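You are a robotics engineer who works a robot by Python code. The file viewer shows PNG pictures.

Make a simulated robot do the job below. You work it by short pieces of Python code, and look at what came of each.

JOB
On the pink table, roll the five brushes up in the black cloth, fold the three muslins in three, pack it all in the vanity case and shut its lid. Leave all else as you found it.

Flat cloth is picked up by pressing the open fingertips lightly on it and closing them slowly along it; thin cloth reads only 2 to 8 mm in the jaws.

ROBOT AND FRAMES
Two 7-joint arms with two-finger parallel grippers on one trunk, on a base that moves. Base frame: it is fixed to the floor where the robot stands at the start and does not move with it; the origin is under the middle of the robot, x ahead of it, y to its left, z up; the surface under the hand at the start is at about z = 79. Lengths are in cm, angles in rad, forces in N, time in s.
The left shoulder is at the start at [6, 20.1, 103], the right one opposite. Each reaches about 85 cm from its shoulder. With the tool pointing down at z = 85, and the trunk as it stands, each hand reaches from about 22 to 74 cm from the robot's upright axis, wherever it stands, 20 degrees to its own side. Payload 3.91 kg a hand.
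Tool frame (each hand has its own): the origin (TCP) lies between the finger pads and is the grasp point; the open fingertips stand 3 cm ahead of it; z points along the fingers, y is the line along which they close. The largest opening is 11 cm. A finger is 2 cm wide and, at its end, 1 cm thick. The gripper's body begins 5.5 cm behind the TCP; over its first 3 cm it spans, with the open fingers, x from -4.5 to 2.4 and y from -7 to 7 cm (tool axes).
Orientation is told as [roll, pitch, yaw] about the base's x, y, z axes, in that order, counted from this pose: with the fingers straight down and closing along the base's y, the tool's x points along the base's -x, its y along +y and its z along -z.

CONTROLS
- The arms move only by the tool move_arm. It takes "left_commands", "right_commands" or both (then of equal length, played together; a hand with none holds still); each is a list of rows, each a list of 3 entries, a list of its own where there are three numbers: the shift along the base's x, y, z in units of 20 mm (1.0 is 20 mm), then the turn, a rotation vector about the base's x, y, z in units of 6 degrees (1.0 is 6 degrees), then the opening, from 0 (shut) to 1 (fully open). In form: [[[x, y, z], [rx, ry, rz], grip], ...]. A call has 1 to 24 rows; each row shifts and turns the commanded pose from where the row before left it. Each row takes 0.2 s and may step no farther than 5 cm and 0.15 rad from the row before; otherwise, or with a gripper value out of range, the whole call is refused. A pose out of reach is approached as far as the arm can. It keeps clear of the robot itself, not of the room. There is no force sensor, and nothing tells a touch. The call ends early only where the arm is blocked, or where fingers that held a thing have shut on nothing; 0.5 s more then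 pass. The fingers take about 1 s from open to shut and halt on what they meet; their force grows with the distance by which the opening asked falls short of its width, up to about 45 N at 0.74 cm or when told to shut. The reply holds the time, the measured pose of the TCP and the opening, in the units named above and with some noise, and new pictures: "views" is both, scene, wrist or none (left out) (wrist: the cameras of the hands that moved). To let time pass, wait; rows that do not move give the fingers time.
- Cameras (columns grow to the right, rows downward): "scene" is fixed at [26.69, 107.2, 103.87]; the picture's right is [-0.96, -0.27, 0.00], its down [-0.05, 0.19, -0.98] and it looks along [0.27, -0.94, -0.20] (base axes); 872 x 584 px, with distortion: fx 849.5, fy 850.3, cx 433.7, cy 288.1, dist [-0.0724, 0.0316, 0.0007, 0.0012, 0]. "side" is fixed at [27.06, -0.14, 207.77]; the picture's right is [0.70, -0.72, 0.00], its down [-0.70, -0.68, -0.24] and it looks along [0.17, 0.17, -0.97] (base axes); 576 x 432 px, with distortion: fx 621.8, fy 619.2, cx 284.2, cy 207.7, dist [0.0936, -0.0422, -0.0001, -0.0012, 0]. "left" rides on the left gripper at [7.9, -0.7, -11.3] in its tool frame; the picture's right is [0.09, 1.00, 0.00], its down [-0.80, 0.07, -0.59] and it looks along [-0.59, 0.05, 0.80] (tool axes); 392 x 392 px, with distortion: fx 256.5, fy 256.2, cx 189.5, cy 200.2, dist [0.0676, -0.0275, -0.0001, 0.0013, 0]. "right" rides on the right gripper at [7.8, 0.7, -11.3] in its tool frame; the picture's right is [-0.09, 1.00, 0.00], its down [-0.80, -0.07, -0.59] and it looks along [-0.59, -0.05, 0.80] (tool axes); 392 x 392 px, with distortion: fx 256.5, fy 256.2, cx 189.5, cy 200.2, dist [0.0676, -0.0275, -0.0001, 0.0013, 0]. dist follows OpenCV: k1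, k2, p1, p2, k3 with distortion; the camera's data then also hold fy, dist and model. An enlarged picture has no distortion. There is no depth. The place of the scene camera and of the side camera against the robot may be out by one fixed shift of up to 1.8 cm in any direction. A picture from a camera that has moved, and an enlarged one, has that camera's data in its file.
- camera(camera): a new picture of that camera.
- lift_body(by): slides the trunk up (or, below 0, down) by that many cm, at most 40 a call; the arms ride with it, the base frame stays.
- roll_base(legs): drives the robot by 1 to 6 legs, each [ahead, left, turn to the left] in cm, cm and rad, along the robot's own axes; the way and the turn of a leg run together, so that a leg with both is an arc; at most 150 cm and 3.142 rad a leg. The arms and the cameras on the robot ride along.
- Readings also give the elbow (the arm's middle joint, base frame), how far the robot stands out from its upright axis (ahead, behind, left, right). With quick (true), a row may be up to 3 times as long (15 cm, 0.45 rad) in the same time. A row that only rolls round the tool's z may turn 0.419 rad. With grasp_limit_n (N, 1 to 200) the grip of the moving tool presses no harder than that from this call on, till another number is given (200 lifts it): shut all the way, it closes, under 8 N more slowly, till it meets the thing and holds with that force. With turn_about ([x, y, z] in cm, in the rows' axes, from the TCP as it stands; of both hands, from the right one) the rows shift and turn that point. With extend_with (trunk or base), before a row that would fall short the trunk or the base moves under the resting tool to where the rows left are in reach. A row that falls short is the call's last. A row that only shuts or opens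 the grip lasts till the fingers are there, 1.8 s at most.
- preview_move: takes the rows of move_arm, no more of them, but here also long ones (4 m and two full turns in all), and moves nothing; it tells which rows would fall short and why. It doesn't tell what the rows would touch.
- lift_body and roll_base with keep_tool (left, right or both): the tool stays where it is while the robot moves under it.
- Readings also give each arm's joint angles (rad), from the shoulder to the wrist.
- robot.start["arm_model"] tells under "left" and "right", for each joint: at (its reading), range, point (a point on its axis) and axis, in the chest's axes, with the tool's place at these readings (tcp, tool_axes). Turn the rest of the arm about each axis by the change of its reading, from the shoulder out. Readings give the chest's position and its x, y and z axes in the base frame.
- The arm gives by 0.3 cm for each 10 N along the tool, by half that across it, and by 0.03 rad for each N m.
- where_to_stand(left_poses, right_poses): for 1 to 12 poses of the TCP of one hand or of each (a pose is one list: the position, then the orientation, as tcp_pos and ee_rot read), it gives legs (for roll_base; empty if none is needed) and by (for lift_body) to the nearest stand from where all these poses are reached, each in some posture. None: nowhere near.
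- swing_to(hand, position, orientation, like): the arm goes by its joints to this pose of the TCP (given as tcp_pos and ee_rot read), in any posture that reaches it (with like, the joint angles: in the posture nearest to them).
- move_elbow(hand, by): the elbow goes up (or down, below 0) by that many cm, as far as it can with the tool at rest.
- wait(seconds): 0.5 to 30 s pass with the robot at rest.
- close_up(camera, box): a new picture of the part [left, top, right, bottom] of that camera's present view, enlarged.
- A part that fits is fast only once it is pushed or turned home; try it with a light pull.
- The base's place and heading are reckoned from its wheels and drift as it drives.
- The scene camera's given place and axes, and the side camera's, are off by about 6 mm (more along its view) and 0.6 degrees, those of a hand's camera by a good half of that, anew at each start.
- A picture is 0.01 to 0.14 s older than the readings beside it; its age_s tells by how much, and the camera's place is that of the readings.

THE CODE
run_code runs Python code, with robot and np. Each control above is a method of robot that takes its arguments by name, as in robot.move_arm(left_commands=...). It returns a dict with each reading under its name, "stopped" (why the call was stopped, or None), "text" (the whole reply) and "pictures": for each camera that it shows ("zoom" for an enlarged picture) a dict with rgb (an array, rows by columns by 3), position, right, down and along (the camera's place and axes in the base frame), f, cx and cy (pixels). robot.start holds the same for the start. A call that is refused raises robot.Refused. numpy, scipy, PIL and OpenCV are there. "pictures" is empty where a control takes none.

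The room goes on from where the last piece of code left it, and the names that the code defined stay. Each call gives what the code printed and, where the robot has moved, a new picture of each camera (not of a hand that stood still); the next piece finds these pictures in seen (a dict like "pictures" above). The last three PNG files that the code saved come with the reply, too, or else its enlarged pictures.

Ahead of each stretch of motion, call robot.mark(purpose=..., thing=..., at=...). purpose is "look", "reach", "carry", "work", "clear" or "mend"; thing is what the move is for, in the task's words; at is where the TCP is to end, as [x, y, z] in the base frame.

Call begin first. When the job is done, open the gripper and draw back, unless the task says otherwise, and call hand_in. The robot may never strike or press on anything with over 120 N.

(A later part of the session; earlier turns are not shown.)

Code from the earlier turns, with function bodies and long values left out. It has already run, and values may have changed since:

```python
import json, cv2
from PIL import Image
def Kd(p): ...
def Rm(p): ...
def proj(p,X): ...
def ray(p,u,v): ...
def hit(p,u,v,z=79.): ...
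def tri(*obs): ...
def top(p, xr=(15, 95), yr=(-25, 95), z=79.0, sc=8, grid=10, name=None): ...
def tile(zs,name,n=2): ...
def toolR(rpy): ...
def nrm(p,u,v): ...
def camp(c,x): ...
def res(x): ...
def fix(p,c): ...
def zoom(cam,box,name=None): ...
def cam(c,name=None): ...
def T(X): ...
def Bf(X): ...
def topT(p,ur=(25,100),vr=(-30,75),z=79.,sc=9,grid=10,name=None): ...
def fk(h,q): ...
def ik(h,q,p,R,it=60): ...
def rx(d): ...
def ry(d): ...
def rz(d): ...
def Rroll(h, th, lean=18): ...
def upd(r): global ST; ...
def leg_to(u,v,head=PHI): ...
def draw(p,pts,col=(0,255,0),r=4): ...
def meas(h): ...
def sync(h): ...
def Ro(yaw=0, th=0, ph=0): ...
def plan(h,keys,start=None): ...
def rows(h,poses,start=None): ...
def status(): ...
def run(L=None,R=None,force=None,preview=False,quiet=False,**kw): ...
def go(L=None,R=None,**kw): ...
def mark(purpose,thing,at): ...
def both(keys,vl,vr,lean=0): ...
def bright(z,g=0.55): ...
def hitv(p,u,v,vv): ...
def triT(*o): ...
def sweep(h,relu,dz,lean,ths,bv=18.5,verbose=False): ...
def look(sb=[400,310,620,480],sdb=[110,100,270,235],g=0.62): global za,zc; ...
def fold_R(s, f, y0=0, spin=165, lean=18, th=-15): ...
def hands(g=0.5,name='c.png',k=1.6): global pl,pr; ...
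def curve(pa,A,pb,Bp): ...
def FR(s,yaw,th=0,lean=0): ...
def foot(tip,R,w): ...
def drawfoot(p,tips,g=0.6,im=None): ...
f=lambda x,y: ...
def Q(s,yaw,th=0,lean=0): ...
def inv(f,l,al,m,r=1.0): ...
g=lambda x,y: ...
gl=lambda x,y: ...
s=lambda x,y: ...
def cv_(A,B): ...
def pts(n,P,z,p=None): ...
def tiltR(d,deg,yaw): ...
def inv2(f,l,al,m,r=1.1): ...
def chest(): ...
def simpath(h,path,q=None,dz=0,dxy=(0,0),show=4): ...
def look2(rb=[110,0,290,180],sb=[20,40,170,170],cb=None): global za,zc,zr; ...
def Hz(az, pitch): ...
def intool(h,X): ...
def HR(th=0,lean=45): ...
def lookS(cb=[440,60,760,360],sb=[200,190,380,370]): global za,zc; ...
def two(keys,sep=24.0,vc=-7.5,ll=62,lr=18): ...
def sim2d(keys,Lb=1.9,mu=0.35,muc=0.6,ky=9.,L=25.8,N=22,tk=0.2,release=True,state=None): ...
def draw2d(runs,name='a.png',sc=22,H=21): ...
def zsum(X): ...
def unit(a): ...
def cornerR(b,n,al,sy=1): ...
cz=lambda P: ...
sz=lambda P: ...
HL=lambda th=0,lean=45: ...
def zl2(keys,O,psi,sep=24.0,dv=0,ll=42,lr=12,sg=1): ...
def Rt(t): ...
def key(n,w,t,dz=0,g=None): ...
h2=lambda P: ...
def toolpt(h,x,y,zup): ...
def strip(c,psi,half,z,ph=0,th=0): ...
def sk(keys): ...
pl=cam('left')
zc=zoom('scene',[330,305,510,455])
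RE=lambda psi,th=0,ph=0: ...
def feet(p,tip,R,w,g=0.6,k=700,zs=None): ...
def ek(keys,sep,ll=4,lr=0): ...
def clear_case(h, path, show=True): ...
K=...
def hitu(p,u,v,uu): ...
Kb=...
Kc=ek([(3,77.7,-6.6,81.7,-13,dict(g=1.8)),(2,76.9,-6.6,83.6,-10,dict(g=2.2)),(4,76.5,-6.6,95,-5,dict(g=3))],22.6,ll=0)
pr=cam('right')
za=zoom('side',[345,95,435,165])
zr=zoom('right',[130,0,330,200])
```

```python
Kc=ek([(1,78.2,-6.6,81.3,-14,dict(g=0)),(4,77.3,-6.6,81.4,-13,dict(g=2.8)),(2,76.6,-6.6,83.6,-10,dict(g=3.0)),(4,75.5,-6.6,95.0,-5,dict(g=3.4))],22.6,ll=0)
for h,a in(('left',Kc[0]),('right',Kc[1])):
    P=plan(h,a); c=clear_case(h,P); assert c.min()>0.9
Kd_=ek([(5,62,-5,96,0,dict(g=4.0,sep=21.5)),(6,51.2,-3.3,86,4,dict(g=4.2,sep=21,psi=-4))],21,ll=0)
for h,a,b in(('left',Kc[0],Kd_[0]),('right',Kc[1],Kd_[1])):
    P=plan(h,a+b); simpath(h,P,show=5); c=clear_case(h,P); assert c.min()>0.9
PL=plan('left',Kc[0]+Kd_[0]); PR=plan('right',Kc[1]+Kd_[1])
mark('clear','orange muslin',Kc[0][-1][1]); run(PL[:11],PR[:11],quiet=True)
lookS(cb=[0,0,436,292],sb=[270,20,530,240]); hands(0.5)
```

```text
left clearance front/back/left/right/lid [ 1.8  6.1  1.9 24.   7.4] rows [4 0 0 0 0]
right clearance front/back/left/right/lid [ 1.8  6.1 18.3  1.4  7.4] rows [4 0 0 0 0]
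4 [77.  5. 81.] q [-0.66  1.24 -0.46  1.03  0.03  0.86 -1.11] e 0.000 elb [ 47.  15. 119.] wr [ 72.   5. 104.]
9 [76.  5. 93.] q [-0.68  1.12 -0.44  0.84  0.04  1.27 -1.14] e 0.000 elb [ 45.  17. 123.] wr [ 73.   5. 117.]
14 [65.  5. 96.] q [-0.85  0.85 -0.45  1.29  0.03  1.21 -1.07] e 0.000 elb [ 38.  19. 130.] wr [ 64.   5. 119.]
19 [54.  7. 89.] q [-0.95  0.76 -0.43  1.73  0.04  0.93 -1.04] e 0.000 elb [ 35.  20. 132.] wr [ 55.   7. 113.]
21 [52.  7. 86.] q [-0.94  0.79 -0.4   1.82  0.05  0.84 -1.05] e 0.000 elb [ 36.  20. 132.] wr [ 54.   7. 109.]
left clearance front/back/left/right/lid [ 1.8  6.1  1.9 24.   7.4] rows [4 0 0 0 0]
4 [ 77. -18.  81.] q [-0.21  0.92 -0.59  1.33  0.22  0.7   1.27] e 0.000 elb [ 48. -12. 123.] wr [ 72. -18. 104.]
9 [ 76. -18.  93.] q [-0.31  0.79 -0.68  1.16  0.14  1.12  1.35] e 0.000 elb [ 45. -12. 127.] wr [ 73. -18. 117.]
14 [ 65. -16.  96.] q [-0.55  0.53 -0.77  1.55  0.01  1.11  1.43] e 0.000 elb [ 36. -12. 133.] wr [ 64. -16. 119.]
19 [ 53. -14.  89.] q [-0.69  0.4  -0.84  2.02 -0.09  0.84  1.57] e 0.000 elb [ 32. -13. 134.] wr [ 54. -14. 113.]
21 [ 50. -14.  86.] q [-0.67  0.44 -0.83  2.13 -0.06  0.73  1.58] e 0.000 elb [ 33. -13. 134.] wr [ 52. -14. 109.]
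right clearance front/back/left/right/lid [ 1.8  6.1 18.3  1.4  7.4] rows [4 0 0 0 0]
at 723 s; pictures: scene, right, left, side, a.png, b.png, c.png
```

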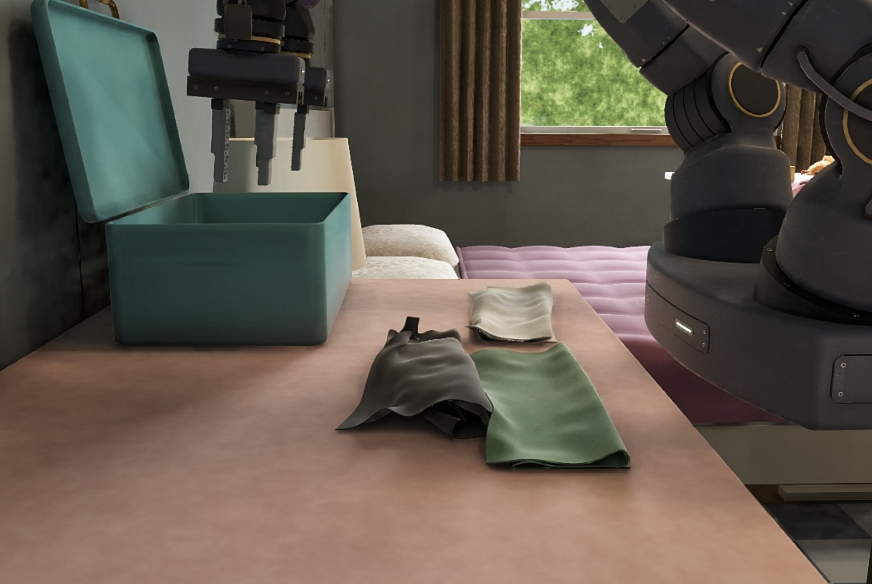

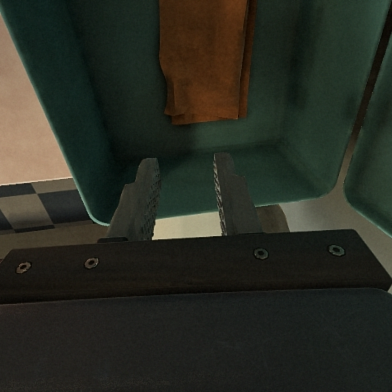

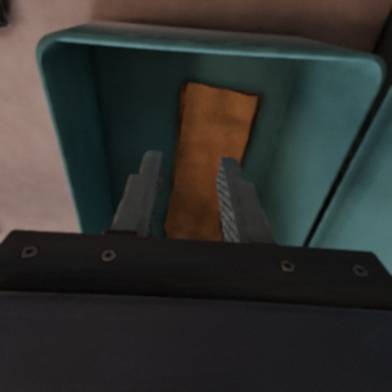

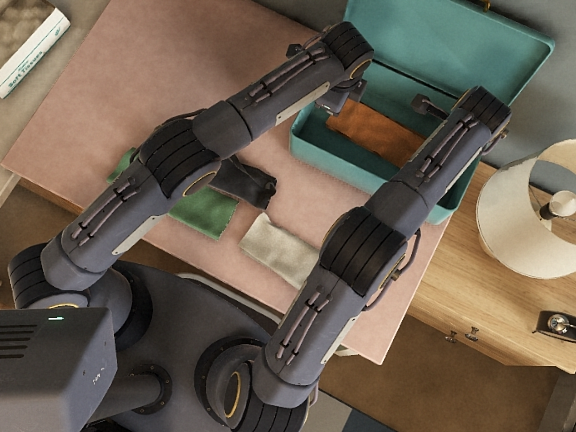

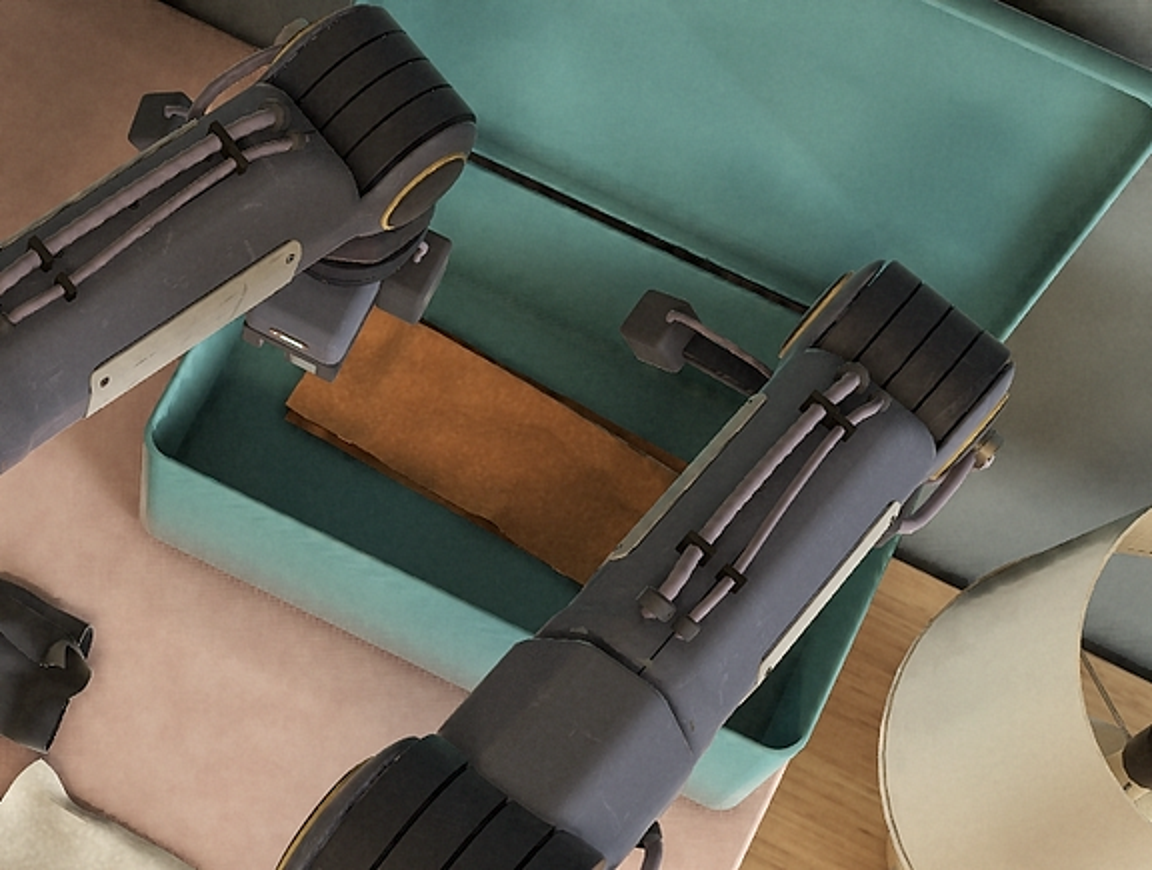

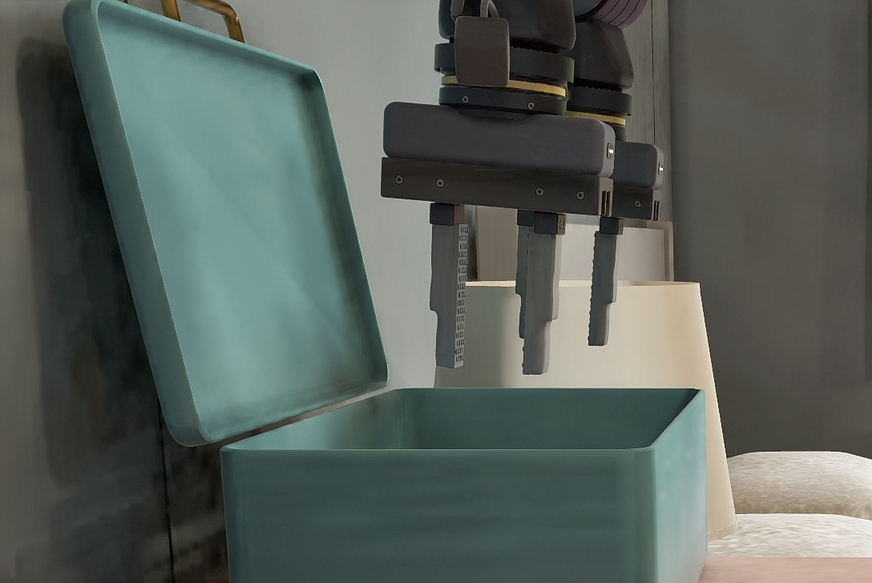

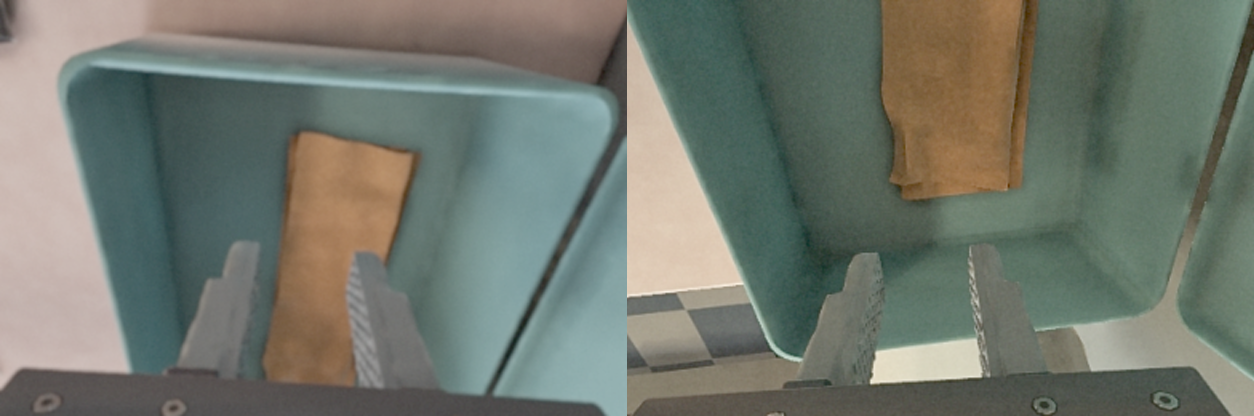

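```python
pts('orange R',[(173,125),(246,117),(159,60),(256,5),(159,5)],79.9,pr); pts('orange L',[(183,86),(262,96),(166,225)],79.9,pl)
mark('reach','white muslin',Kd_[0][-1][1]); run(PL[11:],PR[11:])
pr=cam('right'); pl=cam('left')
zr=zoom('right',[60,10,280,230]); zl=zoom('left',[60,10,280,230])
tile([feet(zl,[51.9,7.2,79.2],RE(-4,4),4.2),feet(zr,[50.5,-13.8,79.2],RE(-4,4),4.2)],'c.png')
lookS(cb=[440,260,590,360],sb=[230,200,390,330])
```

```text
orange R [(74.9, -20.4), (83.5, -20.6), (74.3, -13.8), (83.9, -10.4), (75.0, -9.6)]
orange L [(76.0, 6.1), (84.8, 5.5), (74.7, -13.7)]
left tip [51.89  7.2  86.06] err [-0.05  0.03  0.06] rot err 0.3 w 4.03 q [-0.94  0.84 -0.41  1.76  0.07  0.85 -1.07] elb [ 35.  20. 131.]
right tip [ 50.49 -13.84  86.1 ] err [ 0.03 -0.06  0.1 ] rot err 0.3 w 4.03 q [-0.59  0.48 -0.82  2.1  -0.01  0.71  1.5 ] elb [ 33. -11. 134.]
at 726 s; pictures: scene, right, left, side, c.png, a.png, b.png
```

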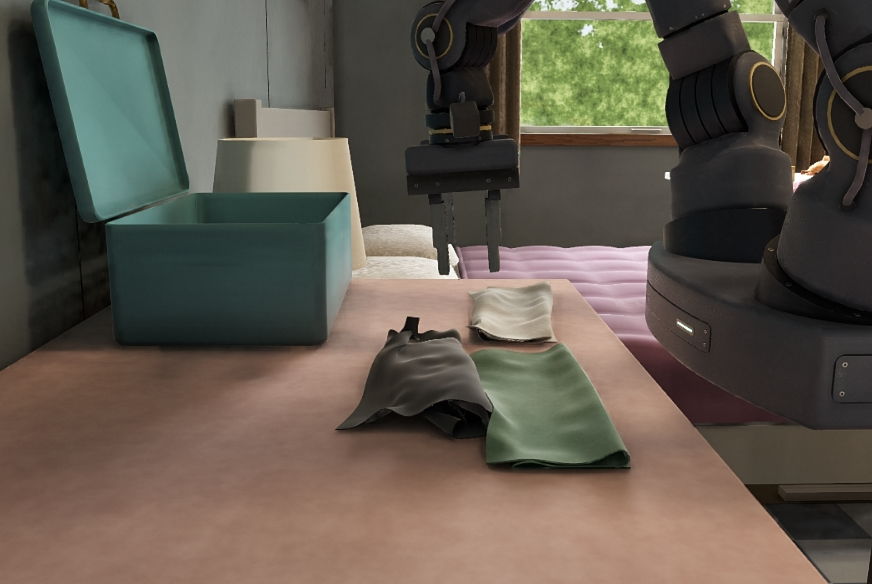

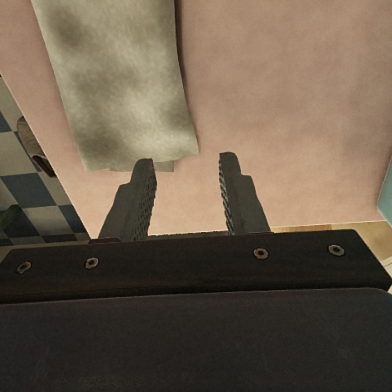

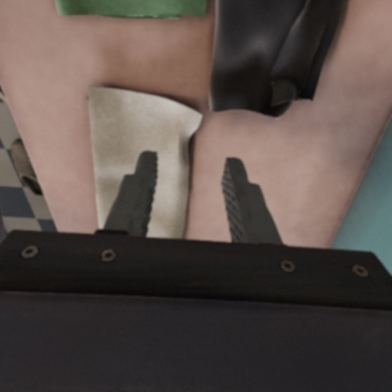

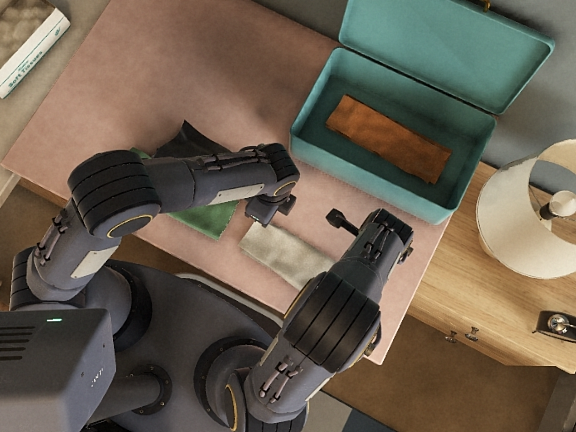

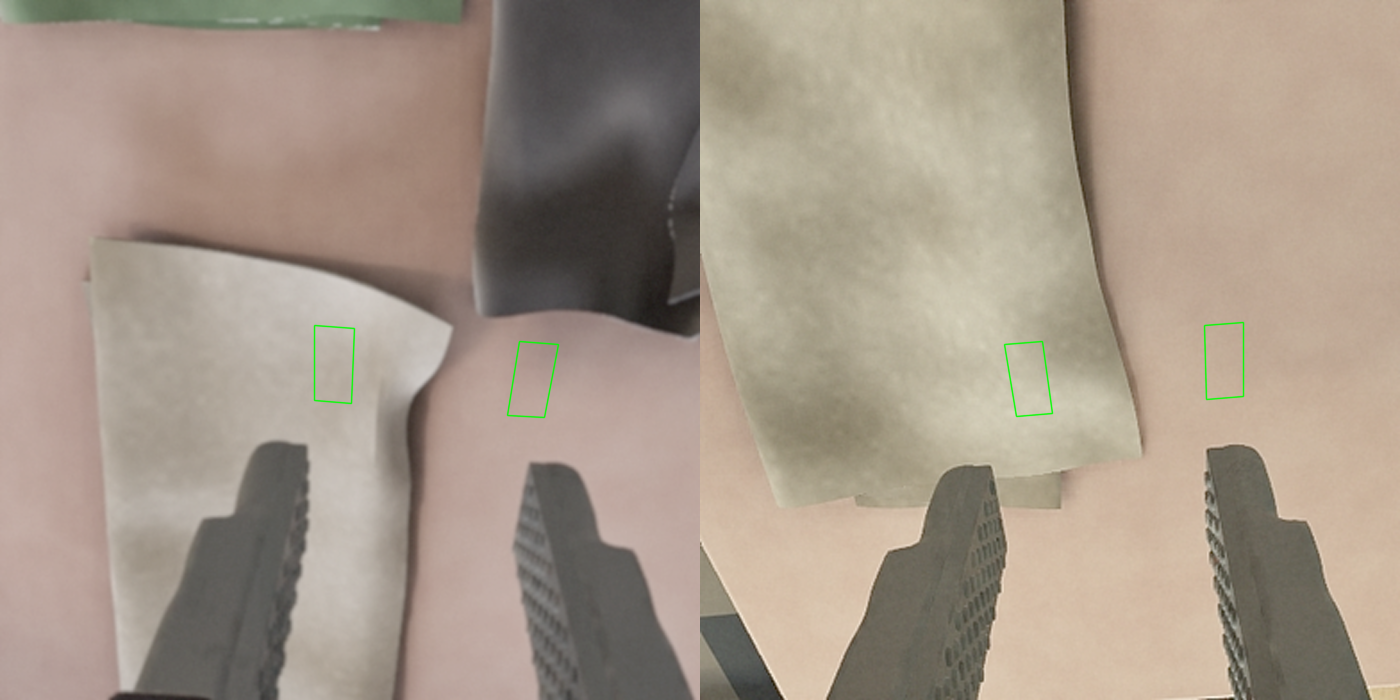

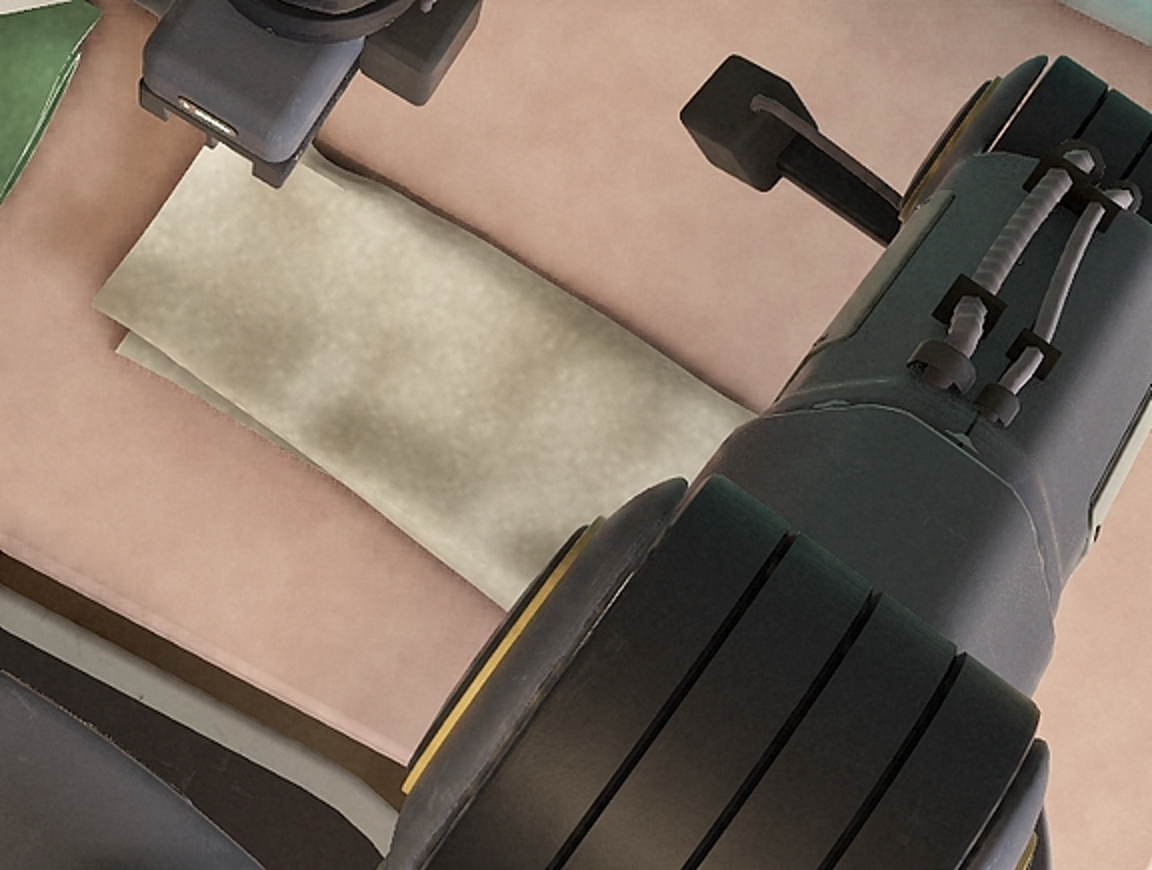

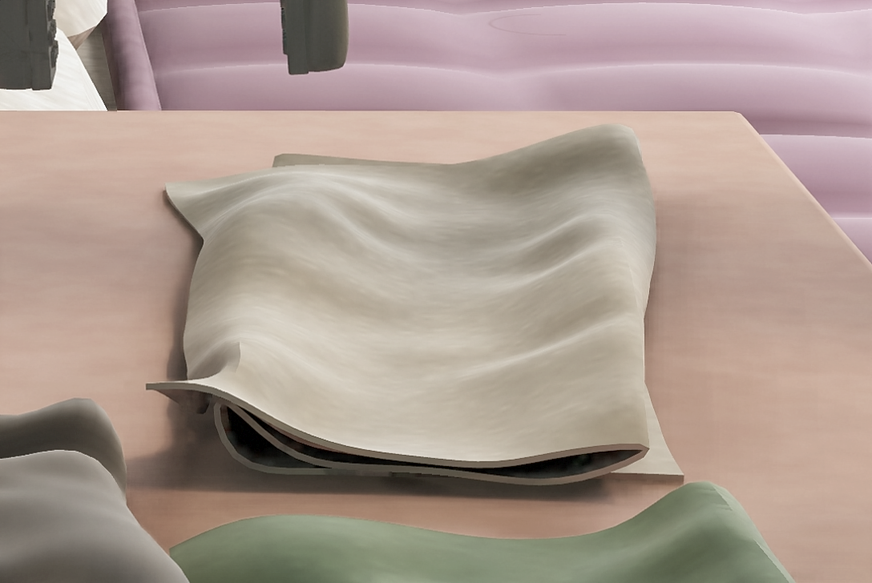

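```python
s=392/700
f=lambda P,off=0:[((a-off)*s,b*s) for a,b in P]
for z in(79.6,80.5):
    pts('L top edge z%.1f'%z,f([(452,327),(440,372),(412,400),(408,450),(410,520),(400,650)]),z,zl)
    pts('R top edge z%.1f'%z,f([(1141,455),(1128,380),(1097,270),(1072,130),(1063,5)],700),z,zr)
pts('R nose corner, 2nd fold corner, hem?',f([(1060,508),(1060,472),(780,505),(856,503)],700),79.6,zr)
pts('L near',f([(92,238),(85,280),(113,650)]),79.5,zl)
pts('L roll end',f([(478,315),(560,310),(690,336)]),81,zl)
print([hitv(zc,*q,v).round(1) for q,v in[((217,420),9.3),((147,386),9.0),((275,157),-16.8),((165,186),-15.6),((650,450),10.5),((683,478),9.3)]])
print(triT((zl,452*s,327*s),(zc,147,386)),triT((zr,(1141-700)*s,455*s),(zc,165,186)),triT((zr,360*s,508*s),(zc,275,157)))
```

```text
L top edge z79.6 [(52.3, 8.5), (52.1, 7.4), (51.4, 6.6), (51.3, 5.2), (51.4, 3.0), (51.1, -1.9)]
R top edge z79.6 [(50.6, -16.1), (50.6, -13.9), (50.2, -11.1), (50.2, -8.1), (50.4, -5.8)]
L top edge z80.5 [(52.4, 8.8), (52.1, 7.7), (51.4, 7.0), (51.3, 5.6), (51.4, 3.5), (51.2, -1.1)]
R top edge z80.5 [(50.7, -15.7), (50.7, -13.6), (50.3, -10.8), (50.3, -8.0), (50.5, -5.8)]
R nose corner, 2nd fold corner, hem? [(48.0, -17.5), (48.2, -16.3), (39.7, -16.3), (42.0, -16.6)]
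L near [(43.6, 10.3), (43.2, 9.4), (41.5, -2.6)]
L roll end [(53.0, 9.3), (54.8, 9.4), (57.8, 8.9)]
[array([51.2,  9.3, 80.1]), array([52.4,  9. , 80.6]), array([ 48.3, -16.8,  79.5]), array([ 50.8, -15.6,  79.1]), array([43.7, 10.5, 79.8]), array([42.9,  9.3, 79. ])]
(array([52.39,  8.83, 80.57]), [0.03, 0.03]) (array([ 50.66, -16.42,  78.96]), [0.13, 0.13]) (array([ 48.09, -17.58,  79.41]), [0.12, 0.12])
at 726 s; pictures: none, as the robot has not moved
```

```python
KL=[(4,[50.8,7.0,81.3],RE(-4,4.5),3.5),(3,[50.75,7.0,78.92],RE(-4,4.8),3.5),(4,[50.3,7.0,78.92],RE(-4,4.8),3.3),(4,[49.8,7.0,78.94],RE(-4,6),2.0),(4,[49.2,7.05,78.97],RE(-4,8.5),0.6),(2,[49.0,7.05,78.97],RE(-4,9),0)]
KR=[(4,[49.35,-14.0,81.3],RE(-4,4.5),3.6),(3,[49.35,-14.0,78.9],RE(-4,4.5),3.6),(4,[47.3,-13.9,78.88],RE(-4,4.7),3.3),(4,[46.8,-13.9,78.87],RE(-4,6),2.0),(4,[46.2,-13.85,78.9],RE(-4,8.5),0.6),(2,[46.0,-13.85,78.9],RE(-4,9),0)]
mark('reach','white muslin',KL[-1][1])
go(KL,KR)
pr=cam('right'); pl=cam('left')
zr=zoom('right',[90,30,290,230]); zl=zoom('left',[90,30,290,230])
tile([cv2.resize(bright(p,0.8),(700,700),interpolation=cv2.INTER_CUBIC) for p in(zl,zr)],'c.png')
lookS(cb=[440,260,590,360],sb=[230,200,390,330])
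```

```text
left tip [49.18  7.05 79.28] err [0.18 0.   0.31] rot err 0.1 w 0.63 q [-0.87  0.98 -0.34  1.8   0.13  0.74 -1.09] elb [ 38.  18. 128.]
right tip [ 46.06 -13.95  79.21] err [ 0.06 -0.1   0.31] rot err 0.3 w 0.42 q [-0.41  0.64 -0.71  2.2   0.07  0.52  1.4 ] elb [ 39. -11. 131.]
at 730 s; pictures: scene, right, left, side, c.png, a.png, b.png
```

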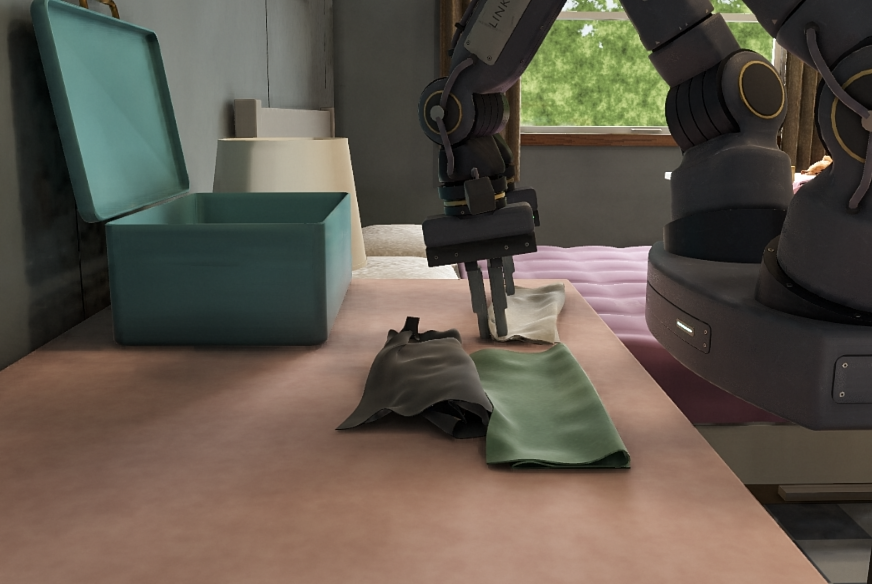

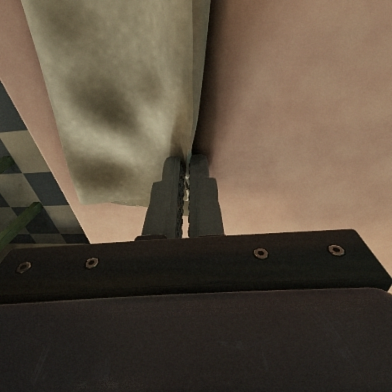

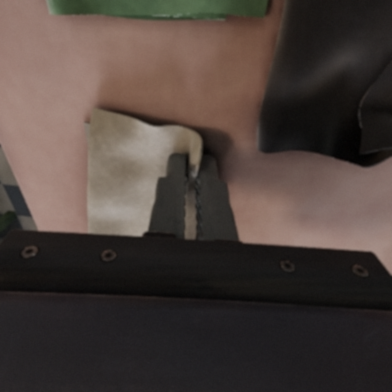

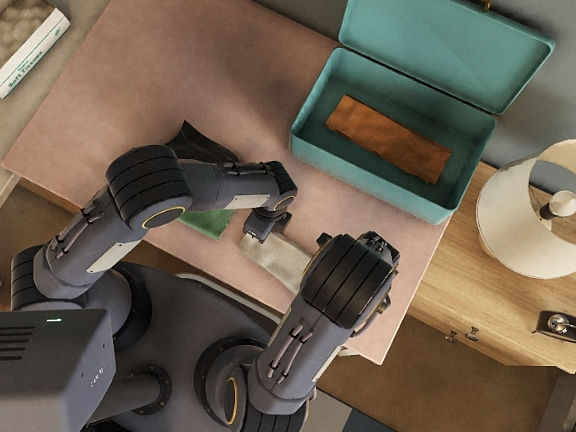

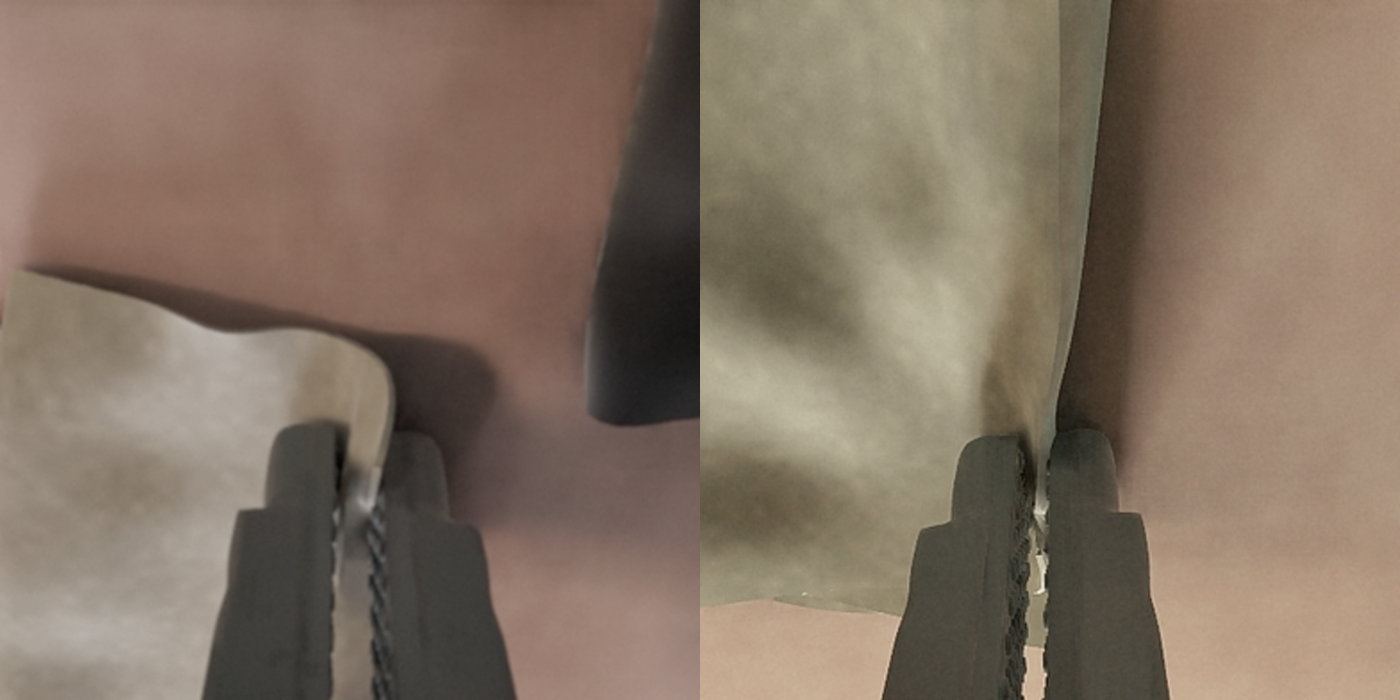

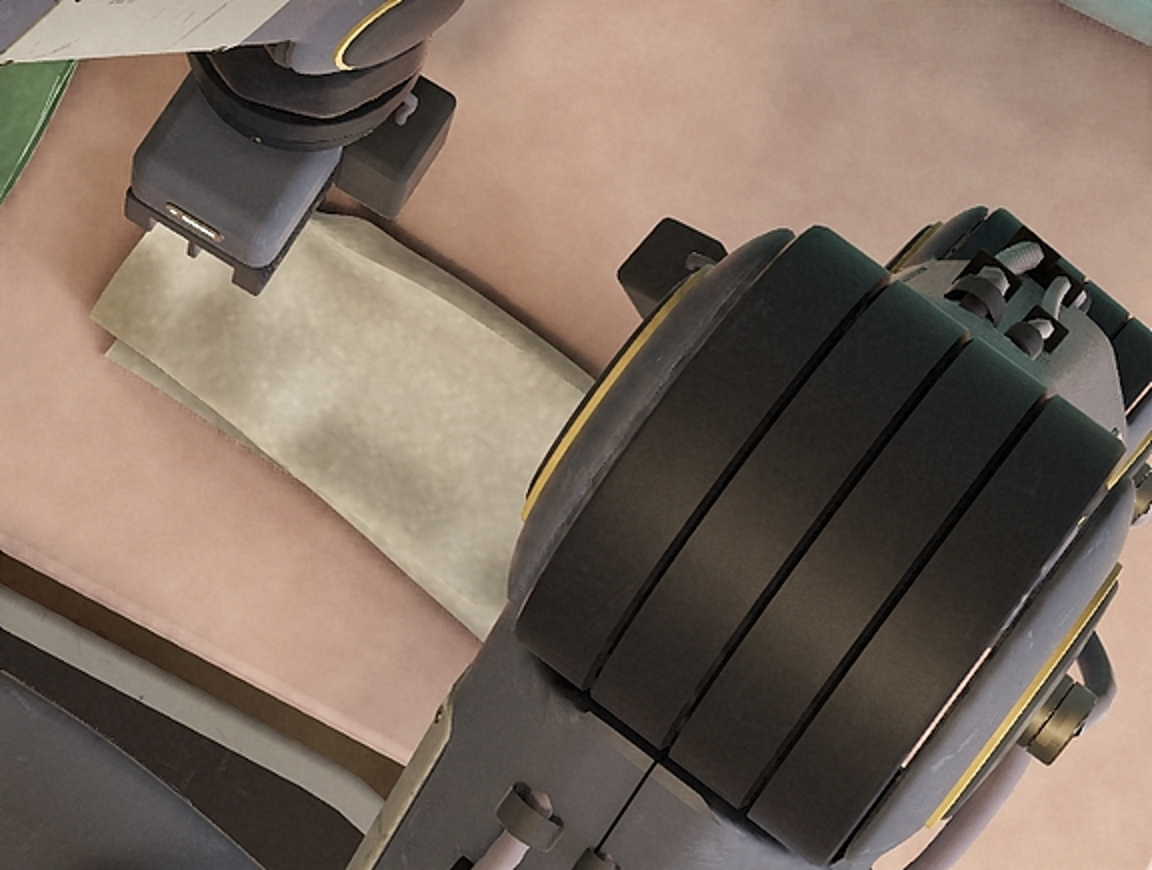

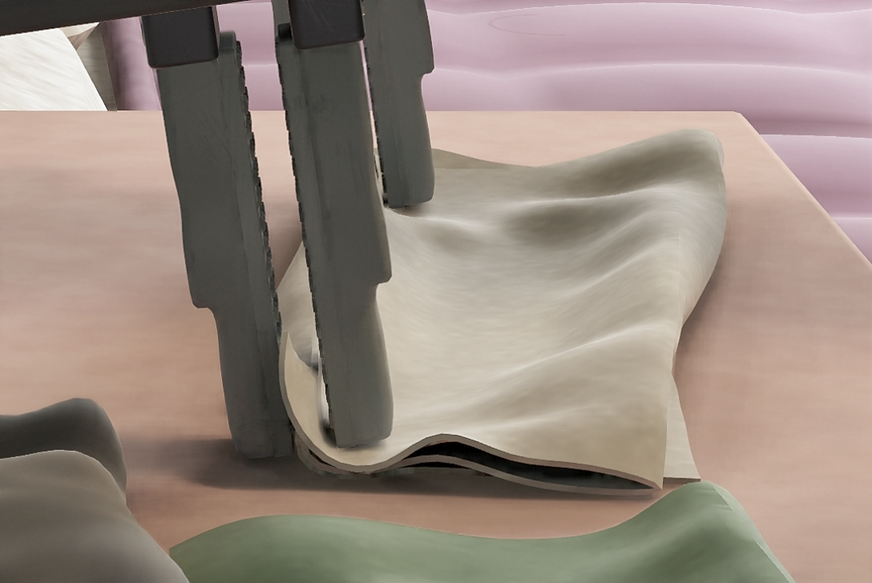

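```python
KL=[(3,[48.9,7.1,81.3],RE(-5,7),0),(7,[48.5,7.0,91.5],RE(-1,2),0)]
KR=[(3,[46.1,-13.9,81.3],RE(-5,7),0),(7,[48.0,-14.6,91.5],RE(-1,2),0)]
mark('carry','white muslin',KL[-1][1])
go(KL,KR)
lookS(cb=[400,160,660,360],sb=[230,200,390,330]); hands(0.7)
```

```text
left tip [48.48  7.02 91.66] err [-0.02  0.02  0.16] rot err 0.3 w 0.46 q [-1.09  0.68 -0.45  1.84  0.04  0.93 -0.92] elb [ 30.  23. 134.]
right tip [ 47.95 -14.62  91.71] err [-0.05 -0.02  0.21] rot err 0.2 w 0.24 q [-0.84  0.23 -0.98  2.14 -0.21  0.87  1.6 ] elb [ 26. -15. 136.]
at 733 s; pictures: scene, right, left, side, a.png, b.png, c.png
```

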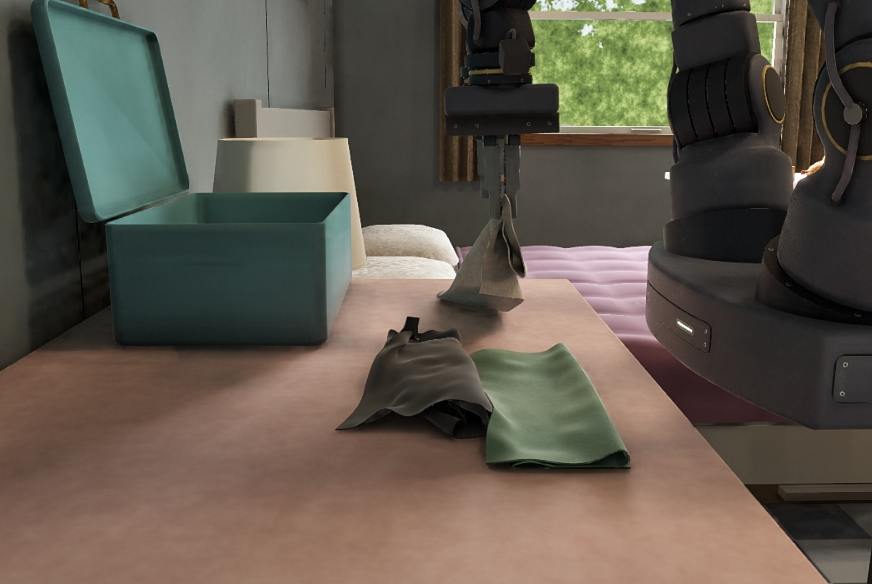

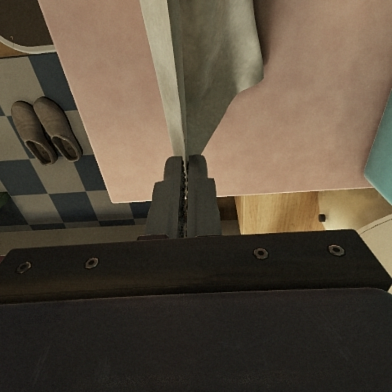

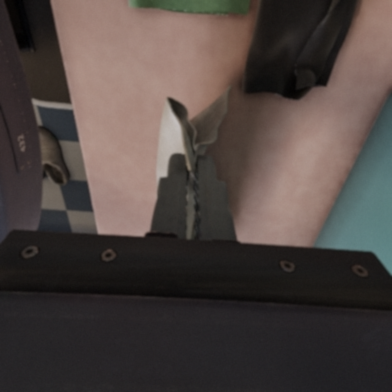

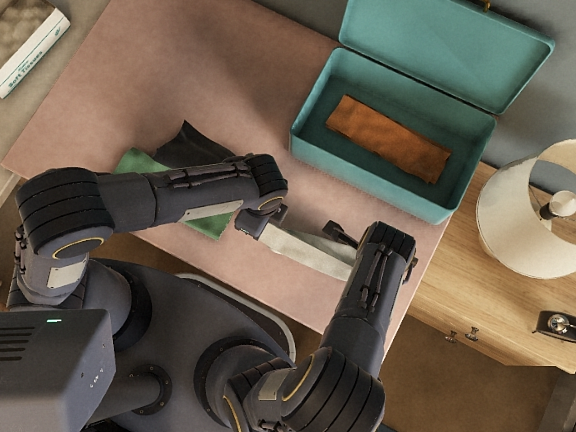

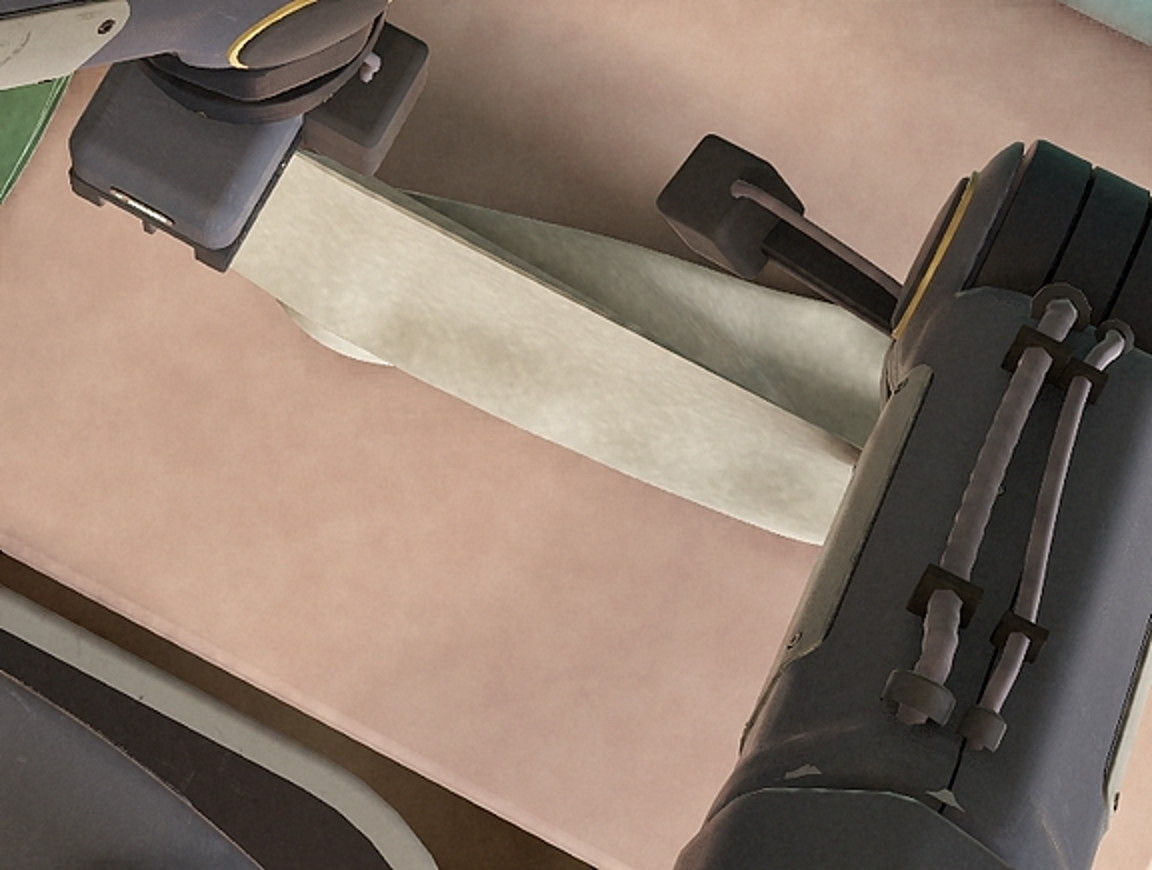

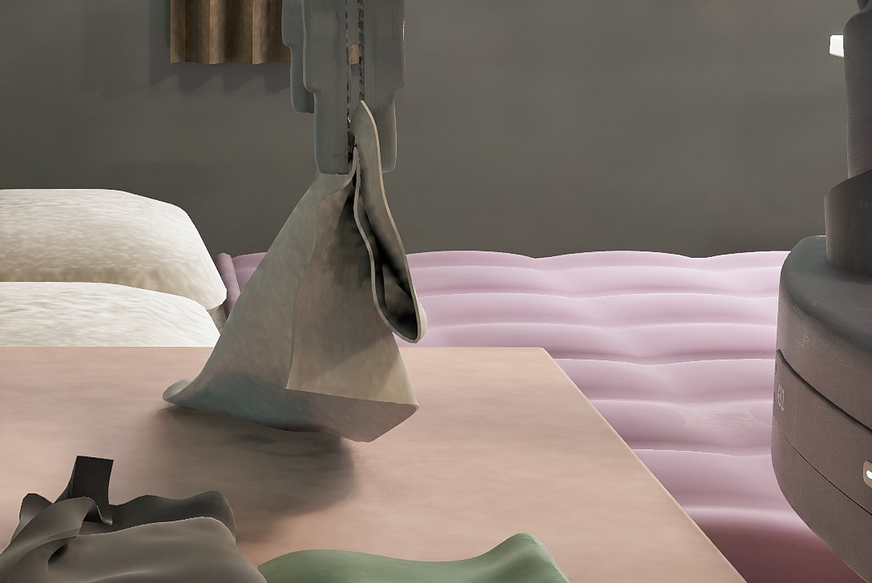

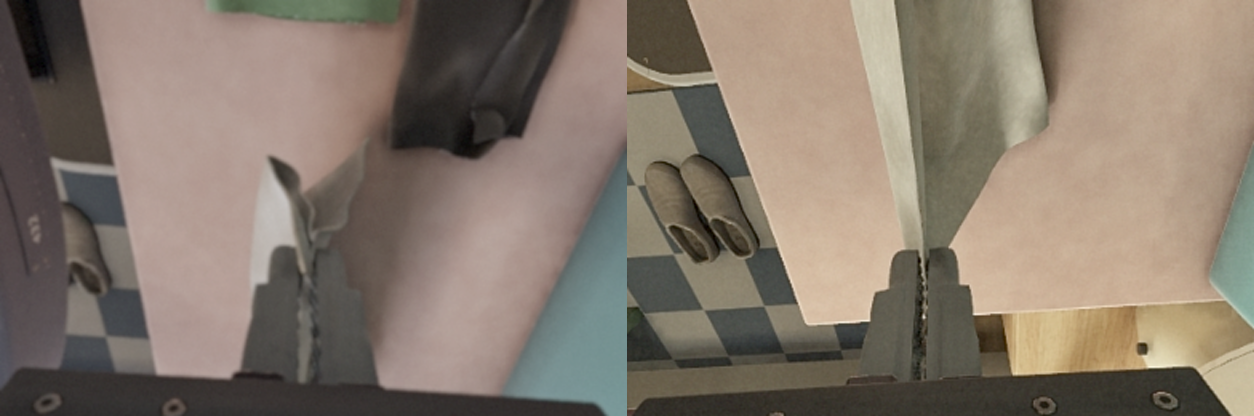

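```python
zc=zoom('scene',[410,180,570,330]); Image.fromarray(bright(zc,0.55)).resize((1308,876),Image.BICUBIC).save('b.png')
zr=zoom('right',[110,0,310,200]); zl=zoom('left',[120,60,260,200])
tile([cv2.resize(bright(p,0.7),(700,700),interpolation=cv2.INTER_CUBIC) for p in(zl,zr)],'c.png')
za=zoom('side',[250,205,370,295]); Image.fromarray(bright(za,0.7)).resize((1152,870),Image.BICUBIC).save('a.png')
```

```text
at 733 s; pictures: b.png, c.png, a.png
```

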